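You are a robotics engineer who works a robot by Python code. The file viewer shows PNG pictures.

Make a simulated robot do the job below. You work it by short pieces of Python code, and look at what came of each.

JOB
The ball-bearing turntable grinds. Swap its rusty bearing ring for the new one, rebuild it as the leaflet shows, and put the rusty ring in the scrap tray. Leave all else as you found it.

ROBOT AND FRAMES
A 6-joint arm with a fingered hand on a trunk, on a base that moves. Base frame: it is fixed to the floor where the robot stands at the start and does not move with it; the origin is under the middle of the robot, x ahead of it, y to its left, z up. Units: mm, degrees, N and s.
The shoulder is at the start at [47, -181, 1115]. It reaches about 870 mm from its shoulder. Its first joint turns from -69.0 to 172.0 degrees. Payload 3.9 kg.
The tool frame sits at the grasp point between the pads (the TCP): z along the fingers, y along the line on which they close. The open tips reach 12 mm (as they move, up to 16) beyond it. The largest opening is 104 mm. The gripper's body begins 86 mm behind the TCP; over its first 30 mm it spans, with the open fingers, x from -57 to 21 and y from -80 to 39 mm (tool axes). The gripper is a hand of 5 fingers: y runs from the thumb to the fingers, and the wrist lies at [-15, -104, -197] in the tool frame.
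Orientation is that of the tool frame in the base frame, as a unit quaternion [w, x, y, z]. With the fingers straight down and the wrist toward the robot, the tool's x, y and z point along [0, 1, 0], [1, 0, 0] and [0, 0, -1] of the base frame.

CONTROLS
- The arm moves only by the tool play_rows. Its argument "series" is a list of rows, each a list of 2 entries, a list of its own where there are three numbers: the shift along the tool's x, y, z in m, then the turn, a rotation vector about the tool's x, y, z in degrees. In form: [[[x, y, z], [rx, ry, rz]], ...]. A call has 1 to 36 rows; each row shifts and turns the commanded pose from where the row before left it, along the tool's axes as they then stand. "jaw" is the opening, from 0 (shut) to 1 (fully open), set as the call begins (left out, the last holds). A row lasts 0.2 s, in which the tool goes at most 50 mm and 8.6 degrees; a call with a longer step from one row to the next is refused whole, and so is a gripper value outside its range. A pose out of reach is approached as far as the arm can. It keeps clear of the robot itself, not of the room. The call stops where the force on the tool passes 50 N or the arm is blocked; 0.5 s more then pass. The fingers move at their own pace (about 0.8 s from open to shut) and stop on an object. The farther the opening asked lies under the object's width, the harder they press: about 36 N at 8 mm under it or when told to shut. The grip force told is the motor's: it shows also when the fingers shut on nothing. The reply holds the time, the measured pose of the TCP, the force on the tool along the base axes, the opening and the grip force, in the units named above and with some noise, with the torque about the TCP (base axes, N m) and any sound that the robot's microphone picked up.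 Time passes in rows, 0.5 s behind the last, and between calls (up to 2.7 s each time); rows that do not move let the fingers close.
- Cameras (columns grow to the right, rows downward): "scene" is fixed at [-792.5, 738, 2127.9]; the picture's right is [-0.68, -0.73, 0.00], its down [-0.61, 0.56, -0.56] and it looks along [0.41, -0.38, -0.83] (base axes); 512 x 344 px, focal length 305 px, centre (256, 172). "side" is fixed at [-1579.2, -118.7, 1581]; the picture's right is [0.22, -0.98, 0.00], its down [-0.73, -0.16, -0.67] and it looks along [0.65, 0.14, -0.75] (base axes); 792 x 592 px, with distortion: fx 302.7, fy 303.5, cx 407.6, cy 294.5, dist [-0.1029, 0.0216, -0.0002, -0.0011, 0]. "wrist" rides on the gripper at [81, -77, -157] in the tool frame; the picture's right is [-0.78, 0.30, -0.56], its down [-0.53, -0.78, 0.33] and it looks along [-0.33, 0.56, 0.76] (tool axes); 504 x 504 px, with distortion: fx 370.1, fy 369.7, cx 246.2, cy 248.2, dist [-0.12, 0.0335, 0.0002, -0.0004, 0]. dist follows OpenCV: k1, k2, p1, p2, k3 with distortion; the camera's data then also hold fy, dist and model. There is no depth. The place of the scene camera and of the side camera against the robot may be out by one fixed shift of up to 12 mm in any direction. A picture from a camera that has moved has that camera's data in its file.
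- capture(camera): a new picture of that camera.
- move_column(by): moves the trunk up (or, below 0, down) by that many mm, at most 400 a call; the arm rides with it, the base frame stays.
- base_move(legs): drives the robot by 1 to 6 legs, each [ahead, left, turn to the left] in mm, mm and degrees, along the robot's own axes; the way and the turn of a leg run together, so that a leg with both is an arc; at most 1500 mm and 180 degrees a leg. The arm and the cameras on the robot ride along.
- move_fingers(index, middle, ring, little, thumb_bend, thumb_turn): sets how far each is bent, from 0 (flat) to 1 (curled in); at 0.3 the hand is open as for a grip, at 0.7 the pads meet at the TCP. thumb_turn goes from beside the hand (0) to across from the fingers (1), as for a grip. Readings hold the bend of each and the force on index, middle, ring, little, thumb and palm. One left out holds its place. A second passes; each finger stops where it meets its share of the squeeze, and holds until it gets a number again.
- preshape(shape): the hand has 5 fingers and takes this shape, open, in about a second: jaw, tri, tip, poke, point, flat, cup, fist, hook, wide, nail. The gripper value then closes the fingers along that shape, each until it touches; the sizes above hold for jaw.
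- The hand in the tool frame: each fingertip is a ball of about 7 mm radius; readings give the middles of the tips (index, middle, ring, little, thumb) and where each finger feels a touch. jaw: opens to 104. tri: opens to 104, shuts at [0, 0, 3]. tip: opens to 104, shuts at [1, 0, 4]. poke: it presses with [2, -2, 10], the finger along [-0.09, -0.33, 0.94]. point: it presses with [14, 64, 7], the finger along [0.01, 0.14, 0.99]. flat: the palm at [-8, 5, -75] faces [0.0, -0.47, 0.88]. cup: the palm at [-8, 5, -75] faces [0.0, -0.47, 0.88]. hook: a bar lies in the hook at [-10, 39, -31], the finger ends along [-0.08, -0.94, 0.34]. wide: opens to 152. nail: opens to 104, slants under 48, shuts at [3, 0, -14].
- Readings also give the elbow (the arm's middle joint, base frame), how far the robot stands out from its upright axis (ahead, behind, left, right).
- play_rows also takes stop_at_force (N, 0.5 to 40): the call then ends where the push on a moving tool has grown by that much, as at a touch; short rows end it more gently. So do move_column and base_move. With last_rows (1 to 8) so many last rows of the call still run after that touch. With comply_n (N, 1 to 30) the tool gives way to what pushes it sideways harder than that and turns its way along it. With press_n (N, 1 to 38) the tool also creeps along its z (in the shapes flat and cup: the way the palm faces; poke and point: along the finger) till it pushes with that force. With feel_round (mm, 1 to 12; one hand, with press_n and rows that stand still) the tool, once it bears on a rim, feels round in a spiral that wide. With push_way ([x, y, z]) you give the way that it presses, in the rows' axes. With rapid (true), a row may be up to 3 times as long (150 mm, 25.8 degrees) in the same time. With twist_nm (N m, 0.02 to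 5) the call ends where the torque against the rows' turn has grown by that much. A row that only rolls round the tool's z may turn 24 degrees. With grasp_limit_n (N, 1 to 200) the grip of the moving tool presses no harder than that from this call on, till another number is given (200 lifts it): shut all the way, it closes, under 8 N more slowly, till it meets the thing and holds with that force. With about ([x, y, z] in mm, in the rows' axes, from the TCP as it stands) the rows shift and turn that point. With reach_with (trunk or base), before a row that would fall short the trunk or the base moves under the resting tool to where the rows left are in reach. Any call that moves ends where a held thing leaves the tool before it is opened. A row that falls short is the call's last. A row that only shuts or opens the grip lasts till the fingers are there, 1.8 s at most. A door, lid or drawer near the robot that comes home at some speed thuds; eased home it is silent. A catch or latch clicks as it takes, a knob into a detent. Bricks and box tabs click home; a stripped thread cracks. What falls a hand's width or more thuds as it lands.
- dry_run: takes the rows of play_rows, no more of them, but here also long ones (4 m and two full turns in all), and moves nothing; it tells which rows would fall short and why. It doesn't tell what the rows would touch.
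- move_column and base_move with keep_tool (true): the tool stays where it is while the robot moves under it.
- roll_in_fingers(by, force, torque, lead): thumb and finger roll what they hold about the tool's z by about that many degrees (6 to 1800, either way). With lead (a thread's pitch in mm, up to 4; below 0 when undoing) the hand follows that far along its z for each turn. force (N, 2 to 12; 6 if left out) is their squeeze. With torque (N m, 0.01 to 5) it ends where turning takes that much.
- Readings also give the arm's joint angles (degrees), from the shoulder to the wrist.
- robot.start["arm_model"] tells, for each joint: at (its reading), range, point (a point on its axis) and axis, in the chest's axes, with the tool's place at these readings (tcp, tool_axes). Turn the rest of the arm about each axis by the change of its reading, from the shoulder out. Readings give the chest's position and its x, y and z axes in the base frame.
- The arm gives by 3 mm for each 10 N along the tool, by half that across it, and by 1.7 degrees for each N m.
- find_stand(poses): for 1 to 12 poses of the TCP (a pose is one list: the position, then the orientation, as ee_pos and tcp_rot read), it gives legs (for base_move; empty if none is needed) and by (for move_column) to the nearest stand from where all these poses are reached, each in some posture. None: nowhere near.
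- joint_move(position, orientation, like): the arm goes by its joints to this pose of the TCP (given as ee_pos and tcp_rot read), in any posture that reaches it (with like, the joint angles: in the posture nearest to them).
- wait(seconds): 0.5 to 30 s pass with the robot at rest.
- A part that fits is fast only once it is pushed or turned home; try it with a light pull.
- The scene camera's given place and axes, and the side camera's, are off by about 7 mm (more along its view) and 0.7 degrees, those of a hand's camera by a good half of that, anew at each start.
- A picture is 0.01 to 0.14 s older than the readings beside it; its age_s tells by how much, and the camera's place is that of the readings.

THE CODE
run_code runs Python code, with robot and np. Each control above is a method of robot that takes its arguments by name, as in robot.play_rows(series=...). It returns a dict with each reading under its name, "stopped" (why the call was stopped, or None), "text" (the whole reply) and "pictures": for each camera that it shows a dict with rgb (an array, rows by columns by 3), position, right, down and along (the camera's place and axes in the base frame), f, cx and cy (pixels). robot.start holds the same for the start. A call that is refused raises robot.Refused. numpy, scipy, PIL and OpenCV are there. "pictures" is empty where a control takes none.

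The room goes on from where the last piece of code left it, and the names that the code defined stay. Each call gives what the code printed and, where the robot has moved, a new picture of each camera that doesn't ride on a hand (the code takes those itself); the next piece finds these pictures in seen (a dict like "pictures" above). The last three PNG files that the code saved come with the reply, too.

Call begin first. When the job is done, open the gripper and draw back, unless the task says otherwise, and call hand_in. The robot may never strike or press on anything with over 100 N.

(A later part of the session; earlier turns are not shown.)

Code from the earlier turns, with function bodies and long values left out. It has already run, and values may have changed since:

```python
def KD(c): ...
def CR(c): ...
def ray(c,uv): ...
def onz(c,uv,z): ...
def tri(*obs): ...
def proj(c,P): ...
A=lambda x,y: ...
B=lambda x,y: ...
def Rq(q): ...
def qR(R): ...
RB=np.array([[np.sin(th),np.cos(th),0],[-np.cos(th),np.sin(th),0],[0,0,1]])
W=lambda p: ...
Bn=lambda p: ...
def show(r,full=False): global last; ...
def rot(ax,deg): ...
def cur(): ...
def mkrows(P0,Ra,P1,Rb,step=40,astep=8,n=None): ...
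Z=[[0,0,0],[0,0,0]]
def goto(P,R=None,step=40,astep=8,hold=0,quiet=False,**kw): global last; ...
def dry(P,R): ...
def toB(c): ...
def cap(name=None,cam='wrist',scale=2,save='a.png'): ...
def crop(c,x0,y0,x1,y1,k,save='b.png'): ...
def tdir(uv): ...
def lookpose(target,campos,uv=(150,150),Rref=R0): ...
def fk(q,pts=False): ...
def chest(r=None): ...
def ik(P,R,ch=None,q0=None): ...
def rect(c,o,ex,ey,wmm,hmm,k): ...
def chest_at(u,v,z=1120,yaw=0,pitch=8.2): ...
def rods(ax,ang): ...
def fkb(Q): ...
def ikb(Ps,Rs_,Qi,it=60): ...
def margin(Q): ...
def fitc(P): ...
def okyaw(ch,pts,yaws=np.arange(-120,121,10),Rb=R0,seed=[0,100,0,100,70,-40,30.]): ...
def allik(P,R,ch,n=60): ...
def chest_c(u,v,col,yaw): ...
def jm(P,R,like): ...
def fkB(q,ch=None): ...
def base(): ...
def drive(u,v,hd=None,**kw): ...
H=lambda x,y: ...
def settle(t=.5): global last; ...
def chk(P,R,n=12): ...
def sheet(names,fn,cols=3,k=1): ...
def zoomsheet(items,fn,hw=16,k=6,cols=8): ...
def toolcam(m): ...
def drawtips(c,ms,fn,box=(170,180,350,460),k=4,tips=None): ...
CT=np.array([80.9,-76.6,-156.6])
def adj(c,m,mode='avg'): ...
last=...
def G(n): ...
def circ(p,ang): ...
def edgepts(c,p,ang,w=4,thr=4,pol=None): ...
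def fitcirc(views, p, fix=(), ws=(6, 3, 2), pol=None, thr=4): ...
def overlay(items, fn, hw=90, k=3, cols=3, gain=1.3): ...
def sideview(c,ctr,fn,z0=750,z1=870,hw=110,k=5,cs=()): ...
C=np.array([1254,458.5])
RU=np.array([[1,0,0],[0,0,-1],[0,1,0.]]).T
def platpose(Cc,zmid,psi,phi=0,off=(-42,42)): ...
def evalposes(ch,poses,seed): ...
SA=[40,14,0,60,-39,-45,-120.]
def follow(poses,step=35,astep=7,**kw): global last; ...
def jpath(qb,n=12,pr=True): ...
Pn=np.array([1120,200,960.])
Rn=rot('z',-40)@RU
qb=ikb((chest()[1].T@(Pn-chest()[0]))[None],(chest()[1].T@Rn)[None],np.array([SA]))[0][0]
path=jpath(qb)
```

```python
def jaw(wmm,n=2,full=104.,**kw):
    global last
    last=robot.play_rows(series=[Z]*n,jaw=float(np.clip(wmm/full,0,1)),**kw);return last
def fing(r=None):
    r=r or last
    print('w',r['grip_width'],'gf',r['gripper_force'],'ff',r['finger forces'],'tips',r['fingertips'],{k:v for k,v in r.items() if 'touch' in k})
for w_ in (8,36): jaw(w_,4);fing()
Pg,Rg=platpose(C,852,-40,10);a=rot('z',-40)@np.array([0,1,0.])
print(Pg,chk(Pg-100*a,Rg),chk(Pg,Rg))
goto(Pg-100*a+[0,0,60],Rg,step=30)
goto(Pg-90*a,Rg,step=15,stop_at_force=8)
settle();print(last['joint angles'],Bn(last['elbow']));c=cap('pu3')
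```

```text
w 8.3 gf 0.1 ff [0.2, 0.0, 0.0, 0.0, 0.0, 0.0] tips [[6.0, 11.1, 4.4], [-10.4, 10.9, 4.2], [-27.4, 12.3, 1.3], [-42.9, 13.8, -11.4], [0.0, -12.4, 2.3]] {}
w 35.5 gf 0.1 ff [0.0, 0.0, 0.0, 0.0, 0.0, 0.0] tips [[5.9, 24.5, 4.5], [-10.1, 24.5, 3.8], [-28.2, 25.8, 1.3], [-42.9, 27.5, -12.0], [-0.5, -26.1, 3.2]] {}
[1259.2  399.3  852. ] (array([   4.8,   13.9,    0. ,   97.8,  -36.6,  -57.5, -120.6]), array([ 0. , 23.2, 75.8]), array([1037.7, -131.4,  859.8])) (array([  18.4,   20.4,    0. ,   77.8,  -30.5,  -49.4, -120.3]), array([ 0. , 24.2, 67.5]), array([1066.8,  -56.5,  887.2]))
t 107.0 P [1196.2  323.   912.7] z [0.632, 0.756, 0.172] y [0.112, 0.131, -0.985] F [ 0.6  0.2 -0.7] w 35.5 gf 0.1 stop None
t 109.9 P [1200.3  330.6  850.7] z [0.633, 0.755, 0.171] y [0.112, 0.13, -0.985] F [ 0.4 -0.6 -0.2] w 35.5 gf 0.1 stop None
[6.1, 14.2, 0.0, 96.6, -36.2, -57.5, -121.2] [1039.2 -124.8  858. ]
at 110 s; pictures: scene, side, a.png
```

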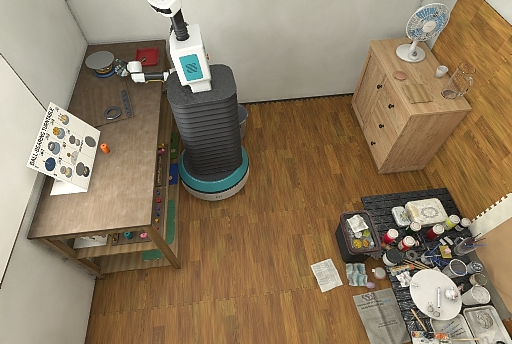

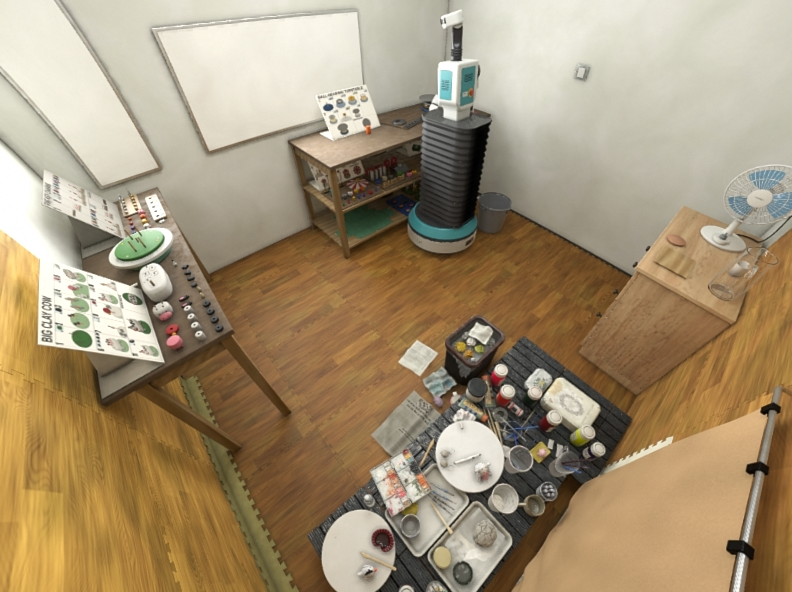

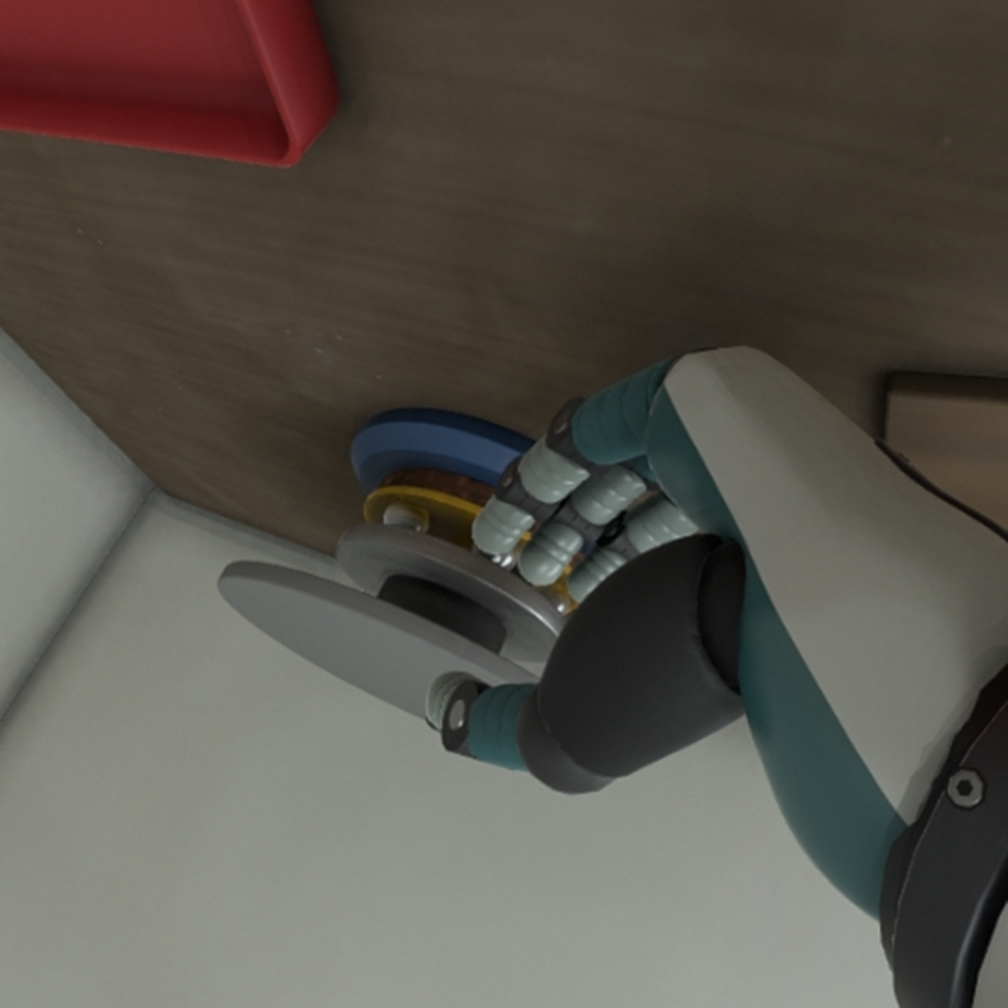

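```python
jaw(22,3)
Pg,Rg=platpose(C,852,-40,10,off=(-43,46))
goto(Pg-45*a+[0,0,1.5],Rg,step=10,stop_at_force=3)
if not last['stopped']: goto(Pg+[0,0,1.5],Rg,step=5,stop_at_force=3)
settle();show(last);fing();c=cap('pu4');print(last['text'])
```

```text
t 113.8 P [1227.5  361.9  854.4] z [0.63, 0.756, 0.175] y [0.11, 0.136, -0.985] F [ 0.5 -0.6 -0.1] w 20.5 gf 0.1 stop None
t 116.4 P [1252.5  390.3  850.3] z [0.638, 0.75, 0.173] y [0.11, 0.134, -0.985] F [-0.6 -0.8  0.6] w 20.5 gf 0.0 stop stopped in row 10: the force on the tool changed by as much as was asked; the commanded pose now lies on the row's line, as far along as the tool got
t 116.9 P [1252.5  390.1  850.2] z [0.638, 0.75, 0.173] y [0.11, 0.134, -0.985] F [-0.7 -1.   0.9] w 20.5 gf 0.1 stop None
w 20.5 gf 0.1 ff [0.0, 0.0, 0.7, 0.0, 0.0, 0.0] tips [[6.5, 17.5, 3.7], [-10.4, 18.0, 3.3], [-26.7, 18.0, 0.0], [-41.4, 21.0, -12.2], [-0.6, -19.1, 3.1]] {'touch': [None, None, [-31.0, 34.0, -5.2], None, None]}
time: 116.9
ee_pos: [1233.3, 275.6, 850.2]
tcp_rot: [0.603, -0.505, 0.398, -0.472]
ft_force: [-1.1, -0.4, 0.9]
mean force: [-0.55, -0.23, 0.29]
ft_torque: [-0.01, 0.02, -0.01]
grip_width: 20.5
gripper_force: 0.1
shape: jaw
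bend: [0.61, 0.61, 0.62, 0.61, 0.62, 1.0]
finger forces: [0.0, 0.0, 0.7, 0.0, 0.0, 0.0]
fingertips: [[6.5, 17.5, 3.7], [-10.4, 18.0, 3.3], [-26.7, 18.0, 0.0], [-41.4, 21.0, -12.2], [-0.6, -19.1, 3.1]]
touch: [-, -, [-31.0, 34.0, -5.2], -, -]
joint angles: [16.4, 19.6, 0.0, 81.4, -31.6, -51.4, -119.9]
elbow: [812.6, 16.1, 883.2]
trunk travel left (down, up): [-288.0, 169.0]
robot x, y, heading: [499.7, 62.9, 59.5]
stands out: [597.0, 309.0, 284.0, 542.0]
chest position: [497.0, 49.7, 1183.0]
chest axes: [[0.5082, 0.8577, -0.0776], [-0.8602, 0.5099, 0.0028], [0.042, 0.0653, 0.997]]
at 117 s; pictures: scene, side, a.png
```

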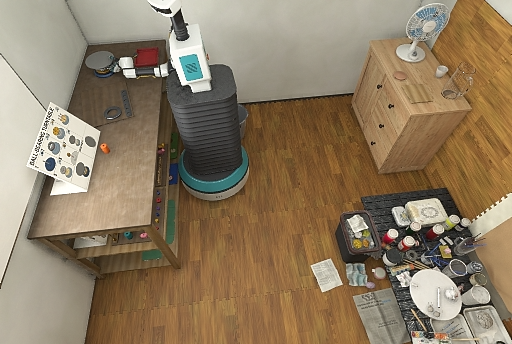

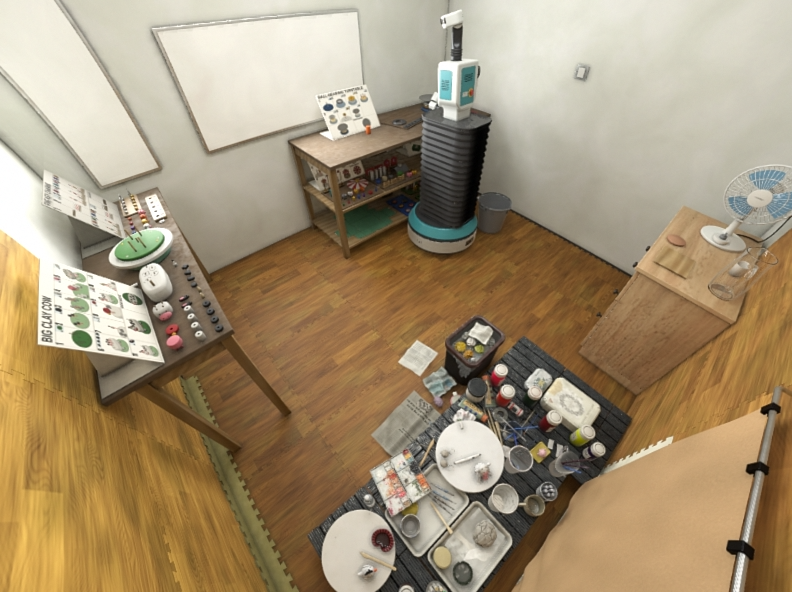

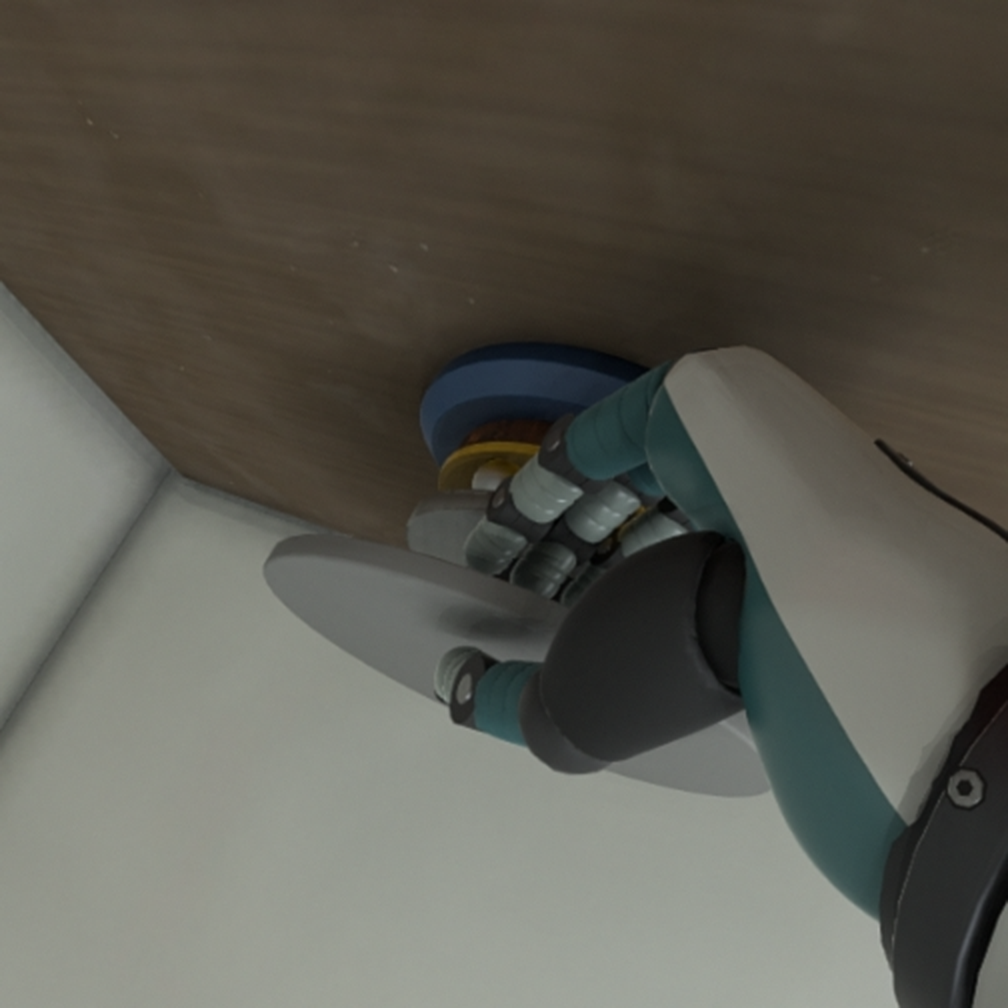

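```python
def rel(d,step=20,hold=0,quiet=False,dR=None,astep=4,**kw):
    global last
    P0,Ra=cur()
    rows=mkrows(P0,Ra,P0+np.array(d,float),Ra if dR is None else dR@Ra,step,astep)+[Z]*hold
    while rows:
        r=robot.play_rows(series=rows[:36],**kw);rows=rows[36:];last=r
        if r['stopped']: break
    if not quiet or r['stopped']: show(r)
    return r
def ft(t=1.0,pr=True):
    r=settle(t);F=RB.T@np.array(r['mean force']);T=RB.T@np.array(r['ft_torque'])
    if pr: print('P',cur()[0],'Fmean',F.round(2).tolist(),'T',T.round(3).tolist(),'w',r['grip_width'],'gf',r['gripper_force'],'ff',r['finger forces'],r.get('sound',''))
    return F
rel([0,0,2]);ft()
jaw(0,6,grasp_limit_n=10);ft();fing();c=cap('pu5')
```

```text
t 117.6 P [1252.8  388.9  853.7] z [0.638, 0.75, 0.173] y [0.11, 0.134, -0.985] F [-0.5  0.  -0.1] w 20.5 gf 0.2 stop None
P [1252.9  389.1  854. ] Fmean [-0.27, 0.01, 0.14] T [0.012, -0.016, 0.0] w 20.5 gf 0.1 ff [0.0, 0.0, 0.0, 0.1, 0.0, 0.0] 
P [1252.9  389.   853.6] Fmean [0.13, 0.14, 0.07] T [-0.105, -0.076, -0.03] w 3.1 gf 10.1 ff [5.6, 2.0, 2.5, 0.5, 9.5, 0.0] 
w 3.1 gf 10.1 ff [5.6, 2.0, 2.5, 0.5, 9.5, 0.0] tips [[5.7, 7.3, 4.0], [-10.6, 8.0, 3.8], [-27.5, 5.6, 0.2], [-43.5, 4.0, -11.5], [0.5, -11.3, 2.8]] {'touch': [[6.0, 2.5, 5.4], [-10.2, 3.8, 5.6], [-26.5, 1.4, 1.5], [-42.6, -2.2, -10.7], [0.0, -5.8, 2.0]]}
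at 122 s; pictures: scene, side, a.png
```

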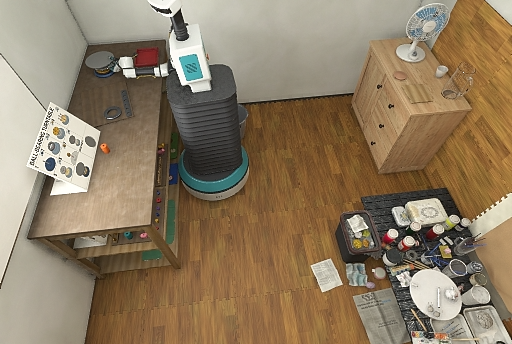

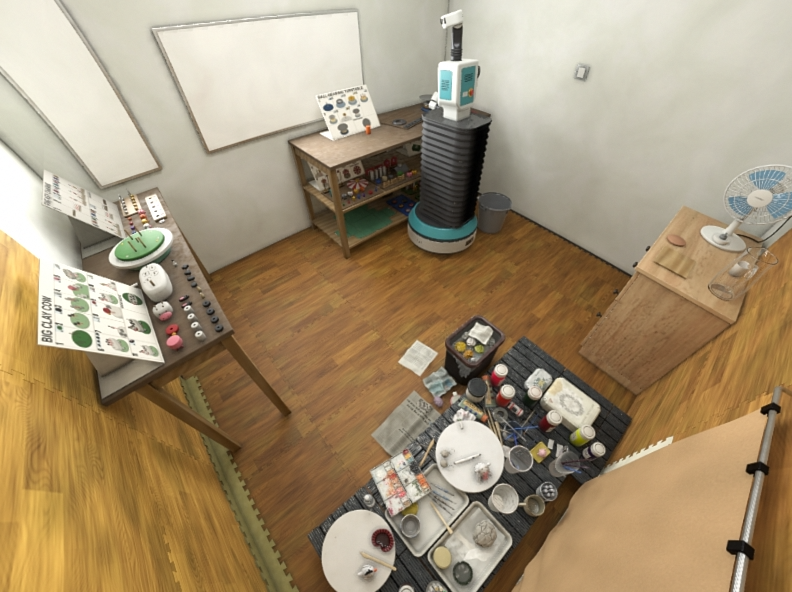

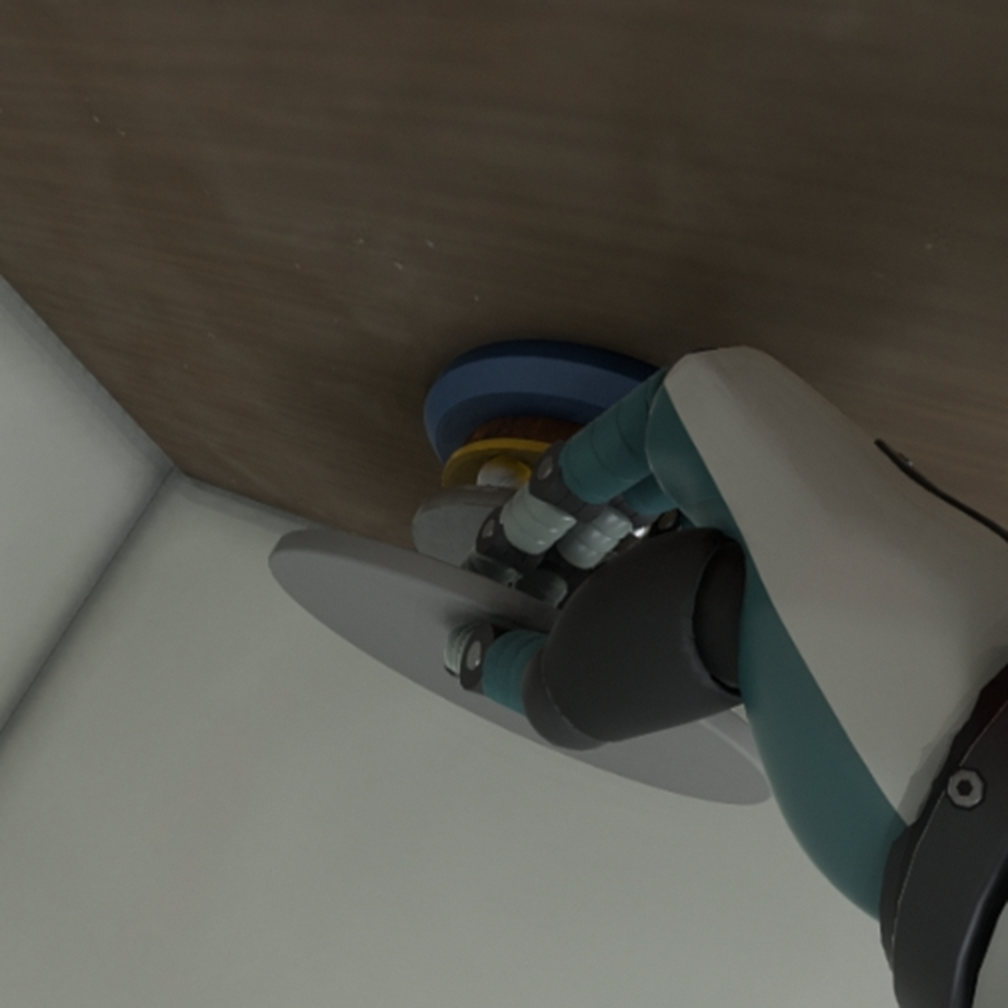

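```python
jaw(0,4,grasp_limit_n=20);ft()
for i in range(4):
    rel([0,0,1.5],quiet=True);F=ft()
    if F[2]<-9: break
fing();c=cap('pu6')
```

```text
P [1253.1  388.9  853.4] Fmean [0.44, -0.49, 0.03] T [-0.137, -0.05, -0.04] w 0.4 gf 20.4 ff [11.5, 5.8, 2.9, 0.9, 19.2, 0.1] 
P [1252.5  390.   855.7] Fmean [0.42, 0.02, -2.69] T [-0.19, 0.023, 0.03] w 0.1 gf 19.8 ff [11.8, 5.4, 3.0, 1.8, 19.5, 0.0] 
P [1252.   389.3  857.5] Fmean [0.3, -0.13, -2.87] T [-0.202, -0.011, -0.03] w 0.5 gf 20.1 ff [11.3, 6.6, 2.7, 1.4, 19.2, 0.1] 
P [1252.3  388.3  858.8] Fmean [0.54, 0.11, -3.31] T [-0.198, 0.017, -0.03] w 0.5 gf 20.4 ff [11.3, 6.6, 2.8, 1.5, 19.2, 0.1] 
P [1251.4  390.   860.2] Fmean [0.29, -0.12, -3.0] T [-0.188, -0.013, -0.01] w 0.5 gf 19.8 ff [11.1, 6.7, 2.7, 1.2, 19.1, 0.0] 
w 0.5 gf 19.8 ff [11.1, 6.7, 2.7, 1.2, 19.1, 0.0] tips [[6.2, 7.9, 4.7], [-11.2, 8.3, 5.3], [-27.3, 7.3, -0.2], [-43.1, 2.3, -12.6], [-0.8, -9.5, 2.8]] {'touch': [[6.2, 3.9, 5.3], [-10.6, 2.2, 6.6], [-28.0, 2.7, 1.6], [-43.1, -1.7, -11.3], [-0.4, -5.1, 2.0]]}
at 131 s; pictures: scene, side, a.png
```

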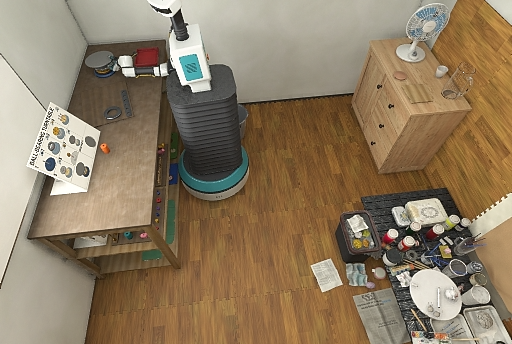

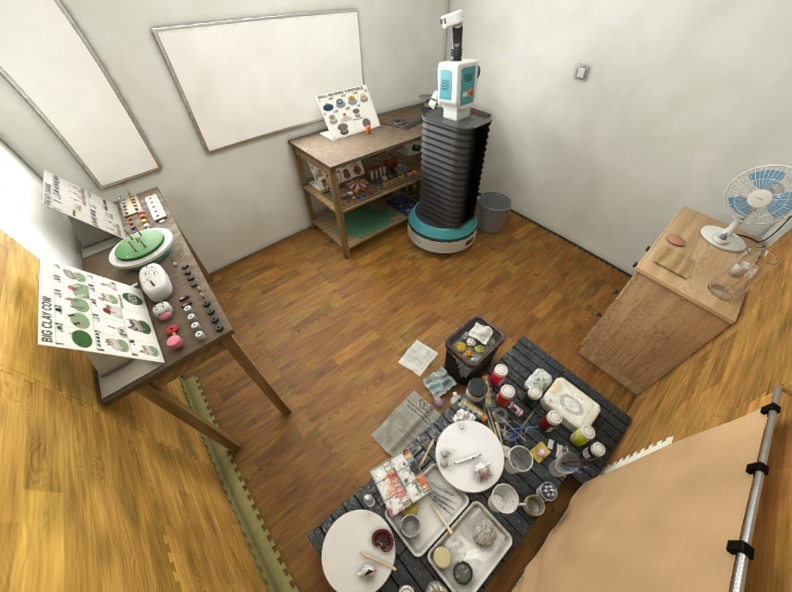

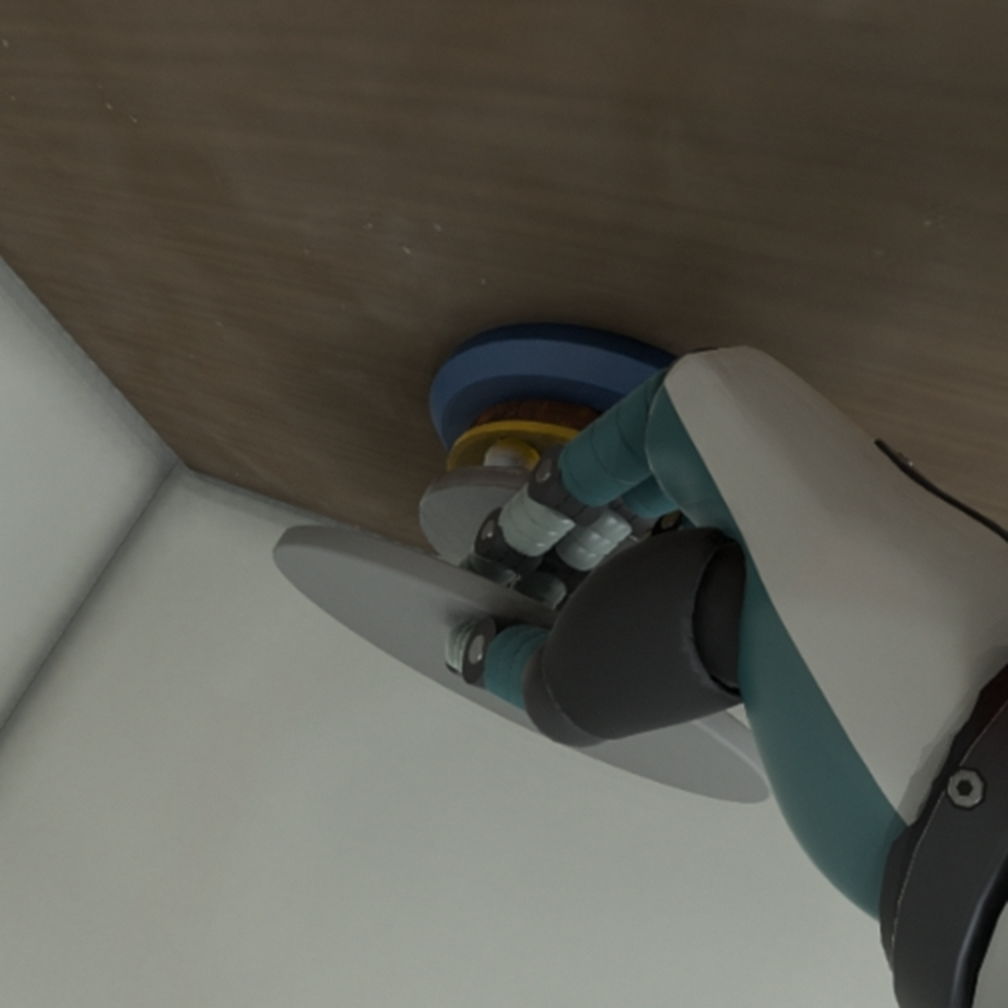

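```python
for i in range(5):
    rel([0,0,4],step=2,quiet=True,stop_at_force=4);F=ft(.5)
    if F[2]<-6 or last['stopped']: break
else:
    rel([0,0,35],step=5,stop_at_force=4);ft()
c=cap('pu7')
```

```text
P [1250.8  389.   864.1] Fmean [0.75, -0.56, -3.15] T [-0.212, 0.02, 0.01] w 0.5 gf 20.0 ff [11.2, 6.9, 2.7, 1.3, 19.3, 0.0] 
P [1252.3  388.9  869.7] Fmean [0.08, 0.01, -2.68] T [-0.234, 0.016, 0.01] w 0.5 gf 20.3 ff [11.2, 6.7, 2.9, 1.2, 19.3, 0.0] 
P [1250.4  388.5  873.5] Fmean [-0.23, -0.19, -2.8] T [-0.228, 0.008, -0.03] w 0.5 gf 20.0 ff [11.4, 7.1, 2.2, 1.4, 19.3, 0.1] 
P [1250.6  389.6  878.1] Fmean [-0.05, 0.24, -3.08] T [-0.22, 0.014, 0.01] w 0.5 gf 19.5 ff [11.5, 7.1, 2.3, 1.4, 19.2, 0.0] 
P [1250.9  389.1  881.8] Fmean [0.13, -0.16, -3.13] T [-0.193, 0.045, -0.01] w 0.6 gf 20.1 ff [12.4, 7.0, 2.7, 1.3, 20.7, 0.0] 
t 139.4 P [1250.9  388.5  915.4] z [0.639, 0.75, 0.169] y [0.111, 0.128, -0.986] F [ 0.4 -0.5 -3.2] w 0.5 gf 19.8 stop None
P [1250.7  388.7  915.5] Fmean [-0.03, 0.02, -3.01] T [-0.212, 0.02, -0.01] w 0.5 gf 20.1 ff [11.9, 6.7, 2.8, 1.3, 19.6, 0.0]
at 140 s; pictures: scene, side, a.png
```

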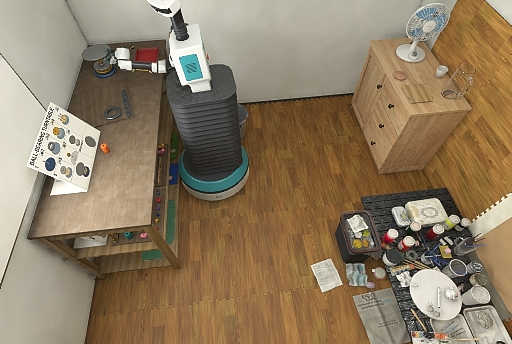

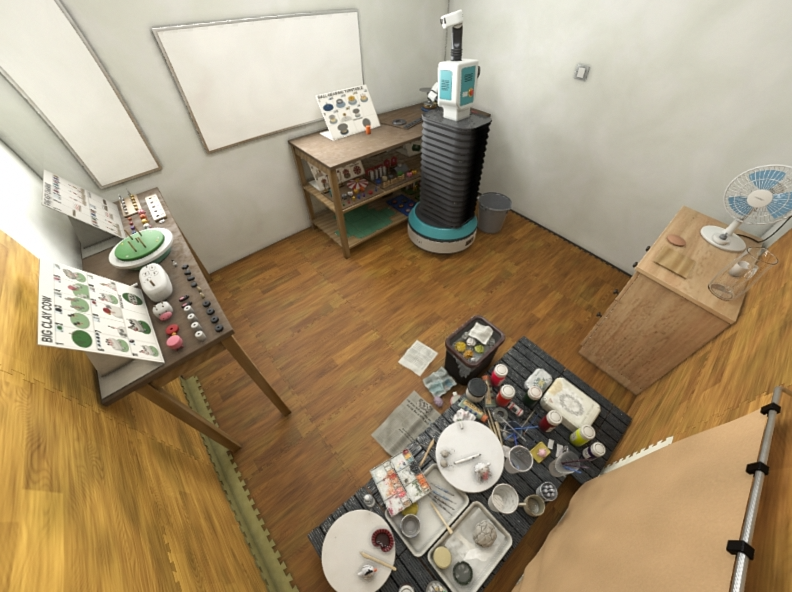

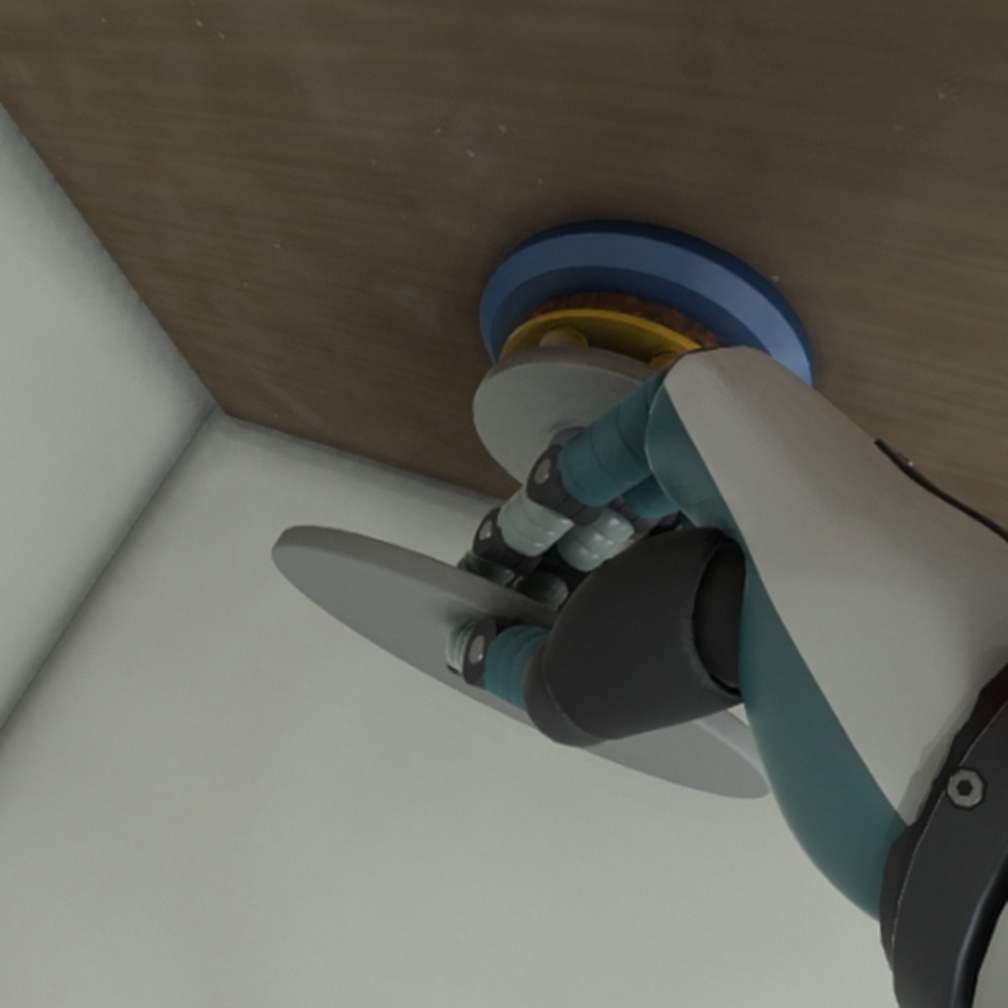

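```python
def chest_o(u,v,col,hd):
    a_=np.radians(hd);return chest_c(u+40*np.sin(a_),v-40*np.cos(a_),col,hd)
PK=np.array([400,103.])
Pp,Rp=platpose(PK,796,-10,10,off=(-43,53));ap=rot('z',-10)@np.array([0,1,0.])
print(Pp)
for (u,v,hd) in [(243,-543,25),(243,-600,25),(280,-620,30),(200,-600,20)]:
  for col in (60,0):
    Q,e,m,sv,ez=evalposes(chest_o(u,v,col,hd),[(Pp,Rp),(Pp+[0,0,100],Rp),(Pp-80*ap,Rp)],last['joint angles'])
    print(u,v,hd,col,Q[0],round(e),round(m),round(sv),round(ez))
rel(-90*a+[0,0,10],step=10);ft()
c=cap('pu8')
```

```text
[433.1  43.3 796. ]
243 -543 25 60 [ -10.3   13.7    0.   102.   -39.8  -43.  -116.3] 0 24 53 863
243 -543 25 0 [  -8.7   16.9    0.   116.   -31.4  -54.1 -124.4] 0 13 55 805
243 -600 25 60 [  -0.9   15.6    0.    92.9  -35.8  -41.7 -118.8] 0 33 57 861
243 -600 25 0 [   0.7   19.1    0.   107.   -27.1  -53.1 -126.5] 0 23 71 799
280 -620 30 60 [   0.5   16.5    0.    90.7  -37.9  -44.8 -114. ] 0 33 61 859
280 -620 30 0 [   2.    20.2    0.   104.8  -29.3  -55.9 -122. ] 0 25 73 797
200 -600 20 60 [   1.2   16.2    0.    91.1  -30.8  -37.8 -124.7] 0 35 54 862
200 -600 20 0 [   2.6   19.9    0.   105.3  -22.2  -49.6 -131.5] 0 25 71 803
t 143.0 P [1193.   319.4  925.7] z [0.639, 0.75, 0.169] y [0.111, 0.128, -0.986] F [ 0.3  0.2 -3.6] w 0.6 gf 19.5 stop None
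P [1193.1  319.6  926.1] Fmean [-0.29, -0.01, -2.84] T [-0.232, -0.02, -0.01] w 0.6 gf 19.7 ff [12.4, 6.6, 2.5, 1.2, 19.9, 0.0]
at 144 s; pictures: scene, side, a.png
```

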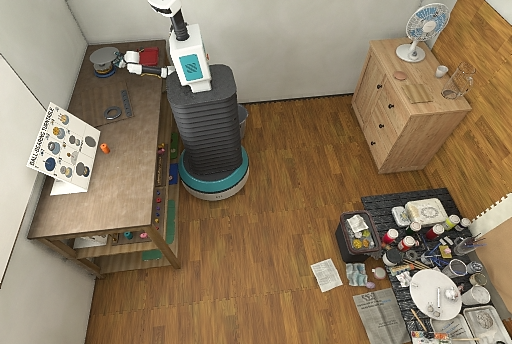

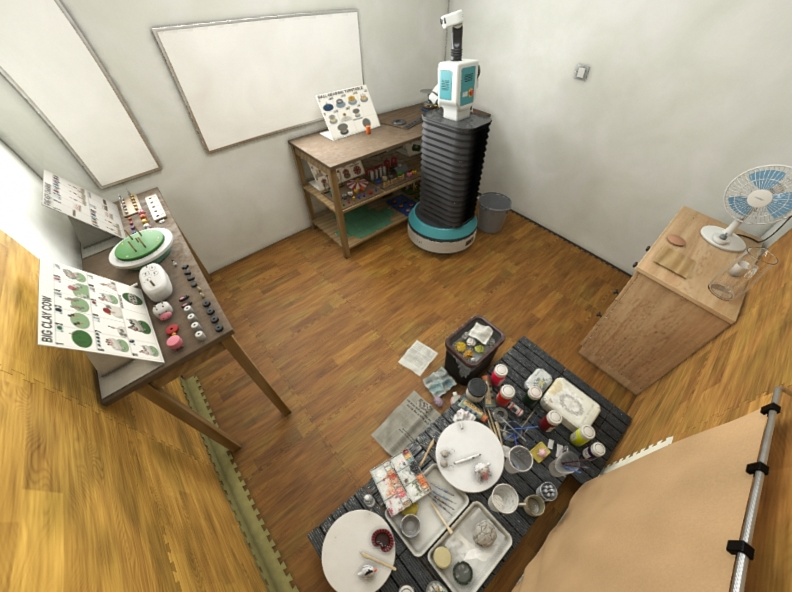

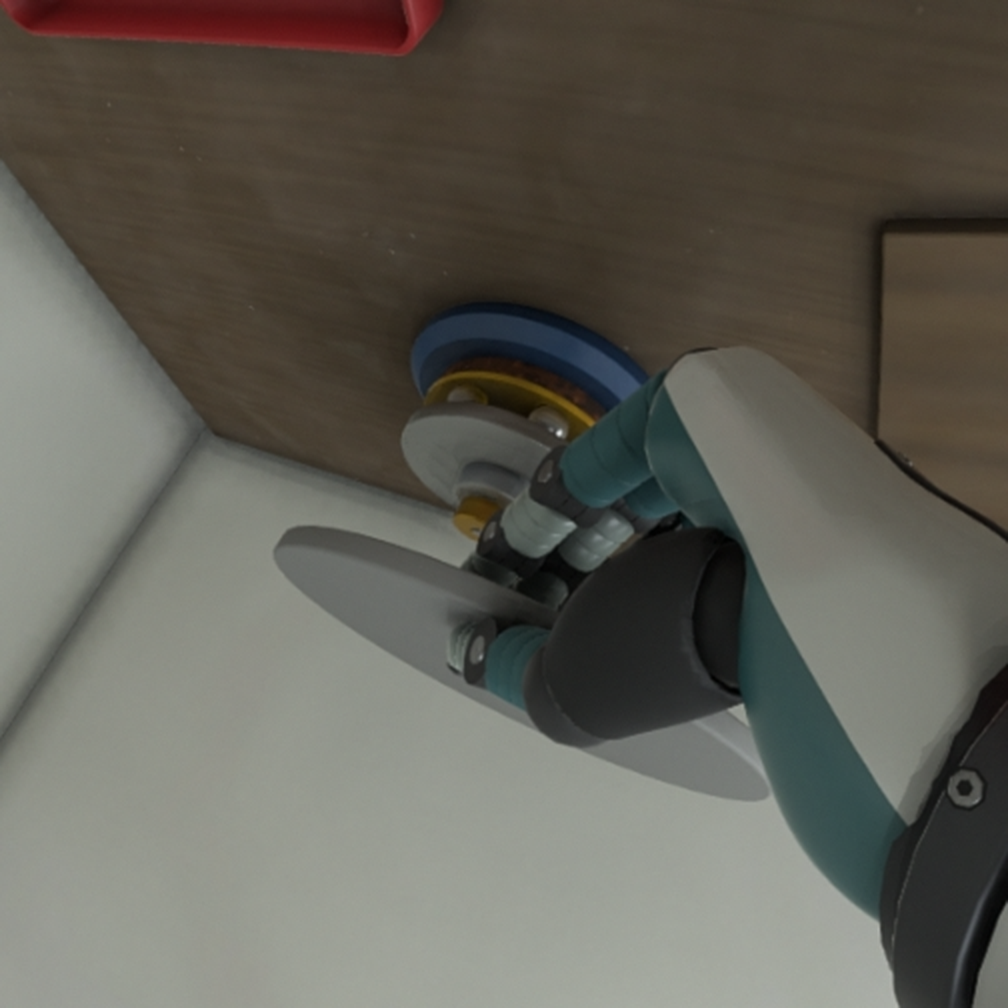

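```python
drive(640,-330,stop_at_force=10);ft();cap('pu9',save=None)
drive(560,-430,25,stop_at_force=10);ft()
drive(250,-580,stop_at_force=10);ft();cap('pu10')
```

```text
t 148.2 P [1049.6  201.   925.7] z [0.64, 0.749, 0.171] y [0.112, 0.129, -0.985] F [ 0.1 -0.  -2.5] w 0.6 gf 20.6 stop None
base [ 639.8 -334.7    5.1]
P [1050.8  201.1  926. ] Fmean [0.09, -0.43, -2.8] T [-0.19, 0.023, -0.04] w 0.6 gf 19.9 ff [12.7, 6.1, 1.8, 1.9, 19.6, 0.0] 
t 155.3 P [757.7 214.4 926.3] z [0.339, 0.925, 0.17] y [0.06, 0.159, -0.985] F [-0.2 -0.8 -2.5] w 0.6 gf 19.4 stop None
base [ 555.  -433.4   25.6]
P [758.  214.4 926.3] Fmean [-0.23, 0.15, -3.06] T [-0.213, -0.08, 0.02] w 0.6 gf 19.9 ff [12.7, 6.3, 1.4, 2.0, 19.5, 0.1] 
t 163.5 P [452.8  68.  925.9] z [0.335, 0.927, 0.168] y [0.059, 0.158, -0.986] F [-0.4 -0.  -2.3] w 0.6 gf 20.1 stop None
base [ 254.7 -576.    25.7]
P [453.1  68.1 925.8] Fmean [-0.09, -0.37, -2.94] T [-0.199, -0.083, 0.01] w 0.6 gf 19.9 ff [12.7, 6.2, 1.6, 2.2, 19.6, 0.0]
at 164 s; pictures: scene, side, a.png
```

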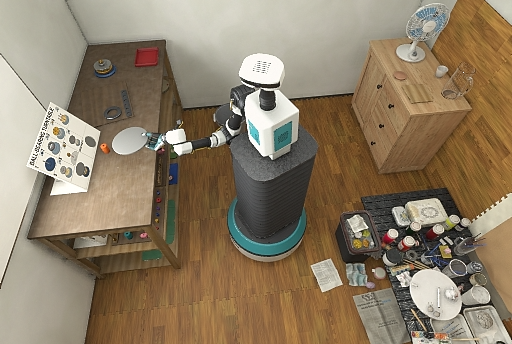

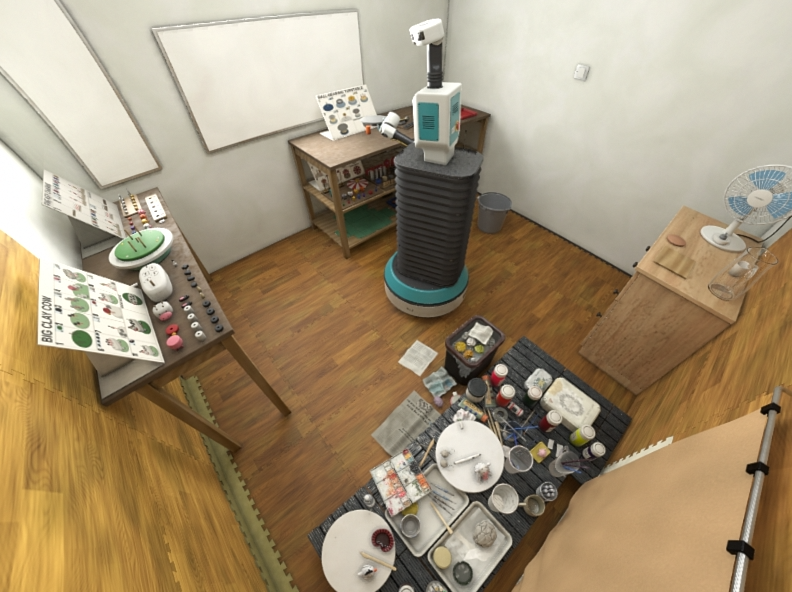

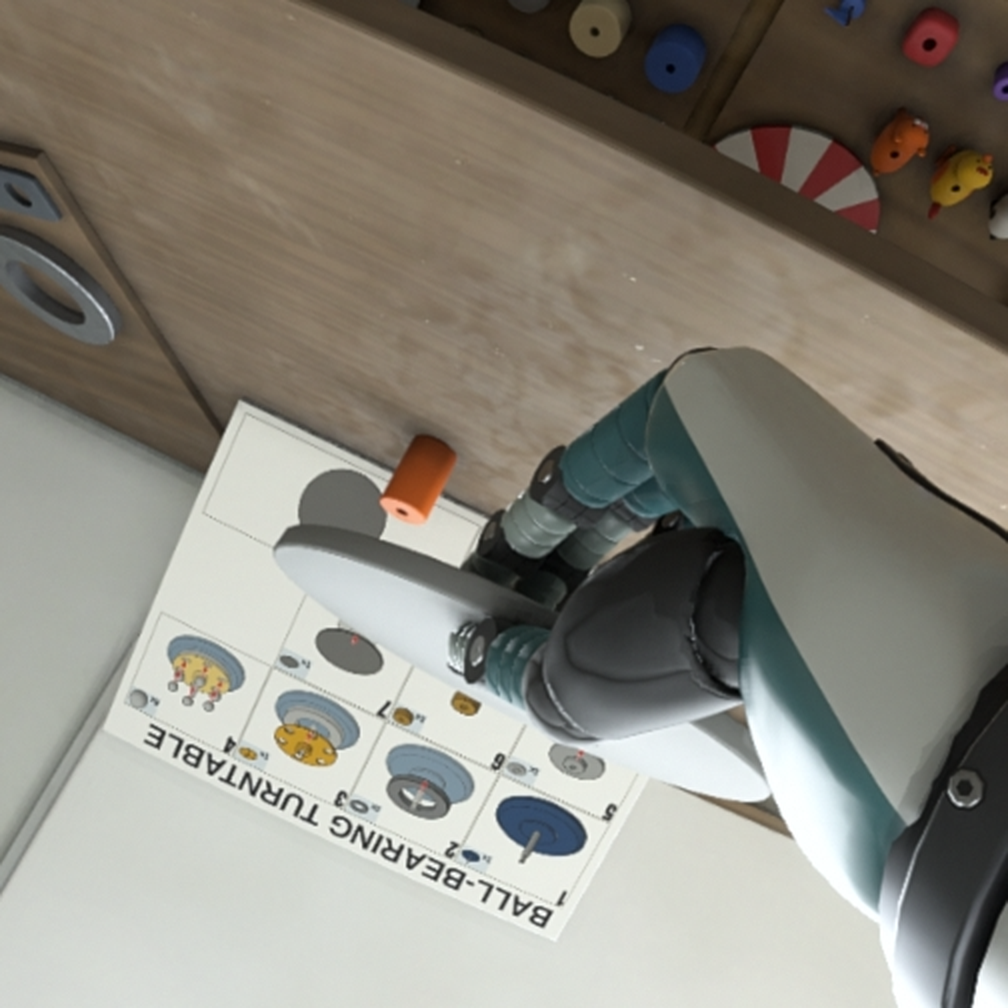

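```python
print([onz(G('pu10'),H(*e),760) for e in [(312,3),(640,160),(1000,352)]], 'orange',onz(G('pu10'),H(430,452),760))
Pp,Rp=platpose(PK,796,-10,10,off=(-43,53))
goto(Pp+[0,0,60],Rp,step=10,astep=2)
goto(Pp+[0,0,15],Rp,step=8,stop_at_force=3);ft()
cap('pu11')
```

```text
[array([598.2,  53.5, 760. ]), array([469.6,  55.7, 760. ]), array([320.8,  56.1, 760. ])] orange [512.5 350.9 760. ]
t 167.2 P [434.3  43.3 853.3] z [0.173, 0.969, 0.173] y [0.032, 0.171, -0.985] F [-0.2 -0.  -2.2] w 0.6 gf 19.5 stop None
t 169.3 P [432.   43.9 812.6] z [0.173, 0.969, 0.173] y [0.032, 0.171, -0.985] F [ 0.6 -0.3 -3.2] w 0.6 gf 20.6 stop None
P [432.   44.  812.7] Fmean [-0.05, 0.16, -3.21] T [-0.185, -0.085, -0.01] w 0.6 gf 20.0 ff [12.8, 6.1, 1.6, 2.0, 19.6, 0.0]
at 170 s; pictures: scene, side, a.png
```

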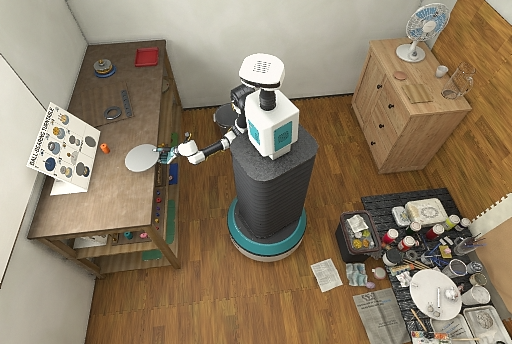

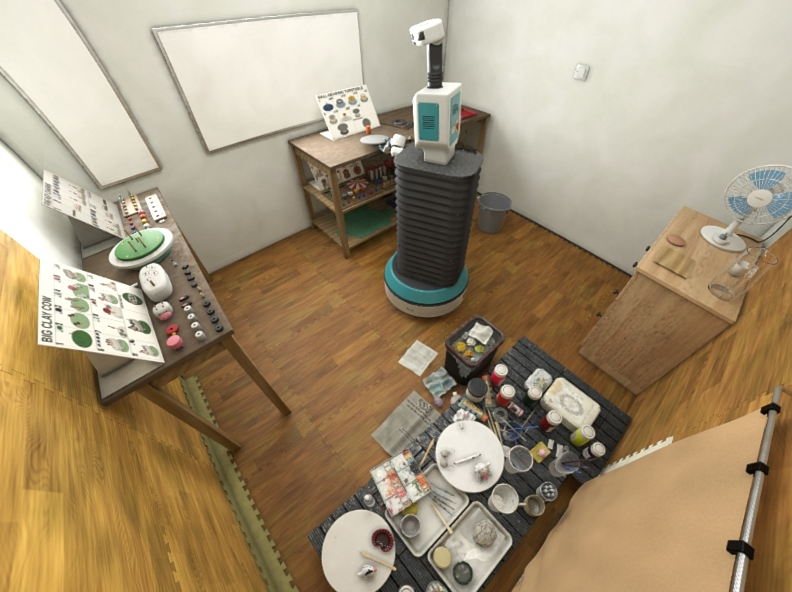

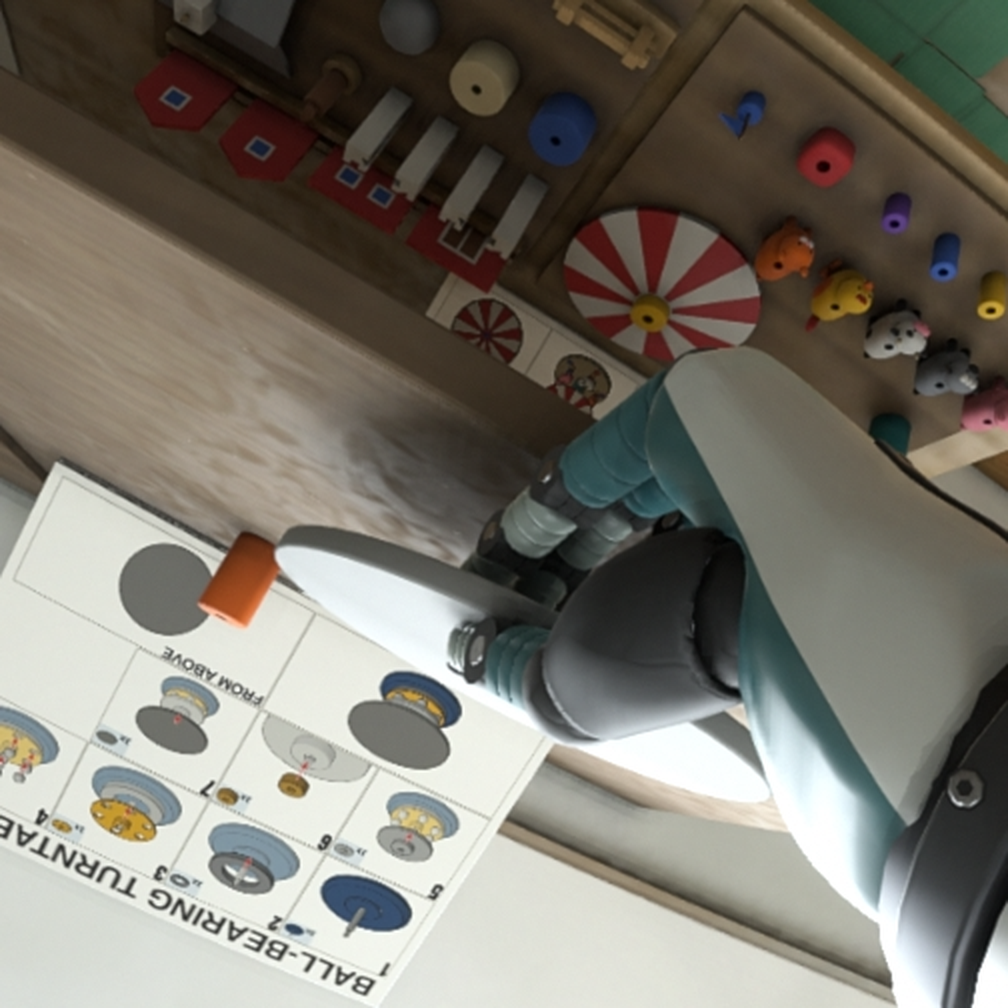

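```python
rel([0,0,-20],step=1,stop_at_force=2.5);ft();fing()
```

```text
t 175.1 P [430.9  43.6 792.8] z [0.175, 0.968, 0.178] y [0.032, 0.175, -0.984] F [ 0.6  0.3 -1.1] w 0.6 gf 19.6 stop stopped in row 20: the force on the tool changed by as much as was asked; the commanded pose now lies on the row's line, as far along as the tool got
P [431.2  43.5 792.9] Fmean [0.07, 0.26, -0.81] T [-0.093, -0.042, -0.02] w 0.6 gf 20.5 ff [11.6, 3.6, 1.8, 1.8, 17.6, 0.0] 
w 0.6 gf 20.5 ff [11.6, 3.6, 1.8, 1.8, 17.6, 0.0] tips [[4.5, 8.1, 4.4], [-11.4, 8.3, 4.0], [-26.4, 7.2, -0.2], [-43.3, 3.4, -11.9], [-0.8, -9.5, 2.8]] {'touch': [[5.6, 3.0, 5.3], [-12.7, 2.3, 5.5], [-26.2, 1.0, 1.0], [-42.6, -0.6, -11.4], [0.1, -5.0, 1.7]]}
at 176 s; pictures: scene, side
```

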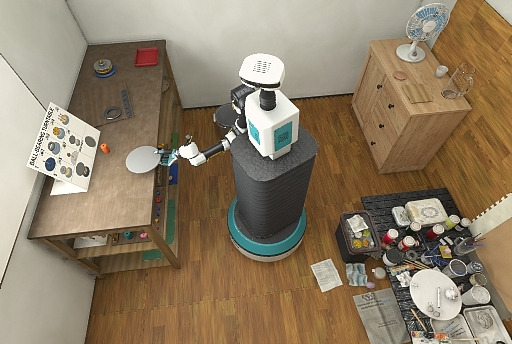

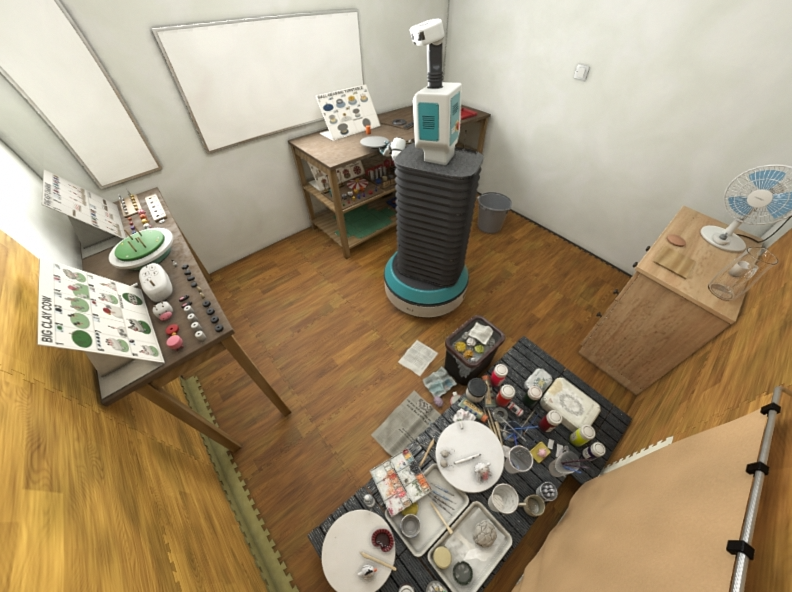

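```python
rel([0,0,-.5],quiet=True)
jaw(0,3,grasp_limit_n=6);ft(.5)
jaw(22,5);ft(.5);fing()
PARK=cur()
c=cap('pk1',save='b.png')
if max(last['finger forces'])<.6:
    rel(-90*ap,step=8,stop_at_force=3);settle()
c=cap('pk2')
```

```text
P [432.   43.2 794.6] Fmean [0.01, 0.19, -0.91] T [-0.049, -0.085, 0.03] w 1.4 gf 5.8 ff [3.6, 1.3, 0.7, 1.3, 6.2, 0.1] 
P [433.8  40.7 793.1] Fmean [0.84, -3.79, 1.29] T [-0.126, 0.02, 0.05] w 21.4 gf 0.0 ff [0.0, 4.3, 0.0, 0.1, 0.0, 0.1] 
w 21.4 gf 0.0 ff [0.0, 4.3, 0.0, 0.1, 0.0, 0.1] tips [[5.6, 18.4, 4.3], [-11.0, 19.2, 4.9], [-28.2, 18.3, -0.2], [-42.1, 21.2, -11.7], [0.2, -19.3, 3.3]] {'touch': [None, [-13.4, 34.7, 2.3], None, None, None]}
at 181 s; pictures: scene, side, b.png, a.png
```

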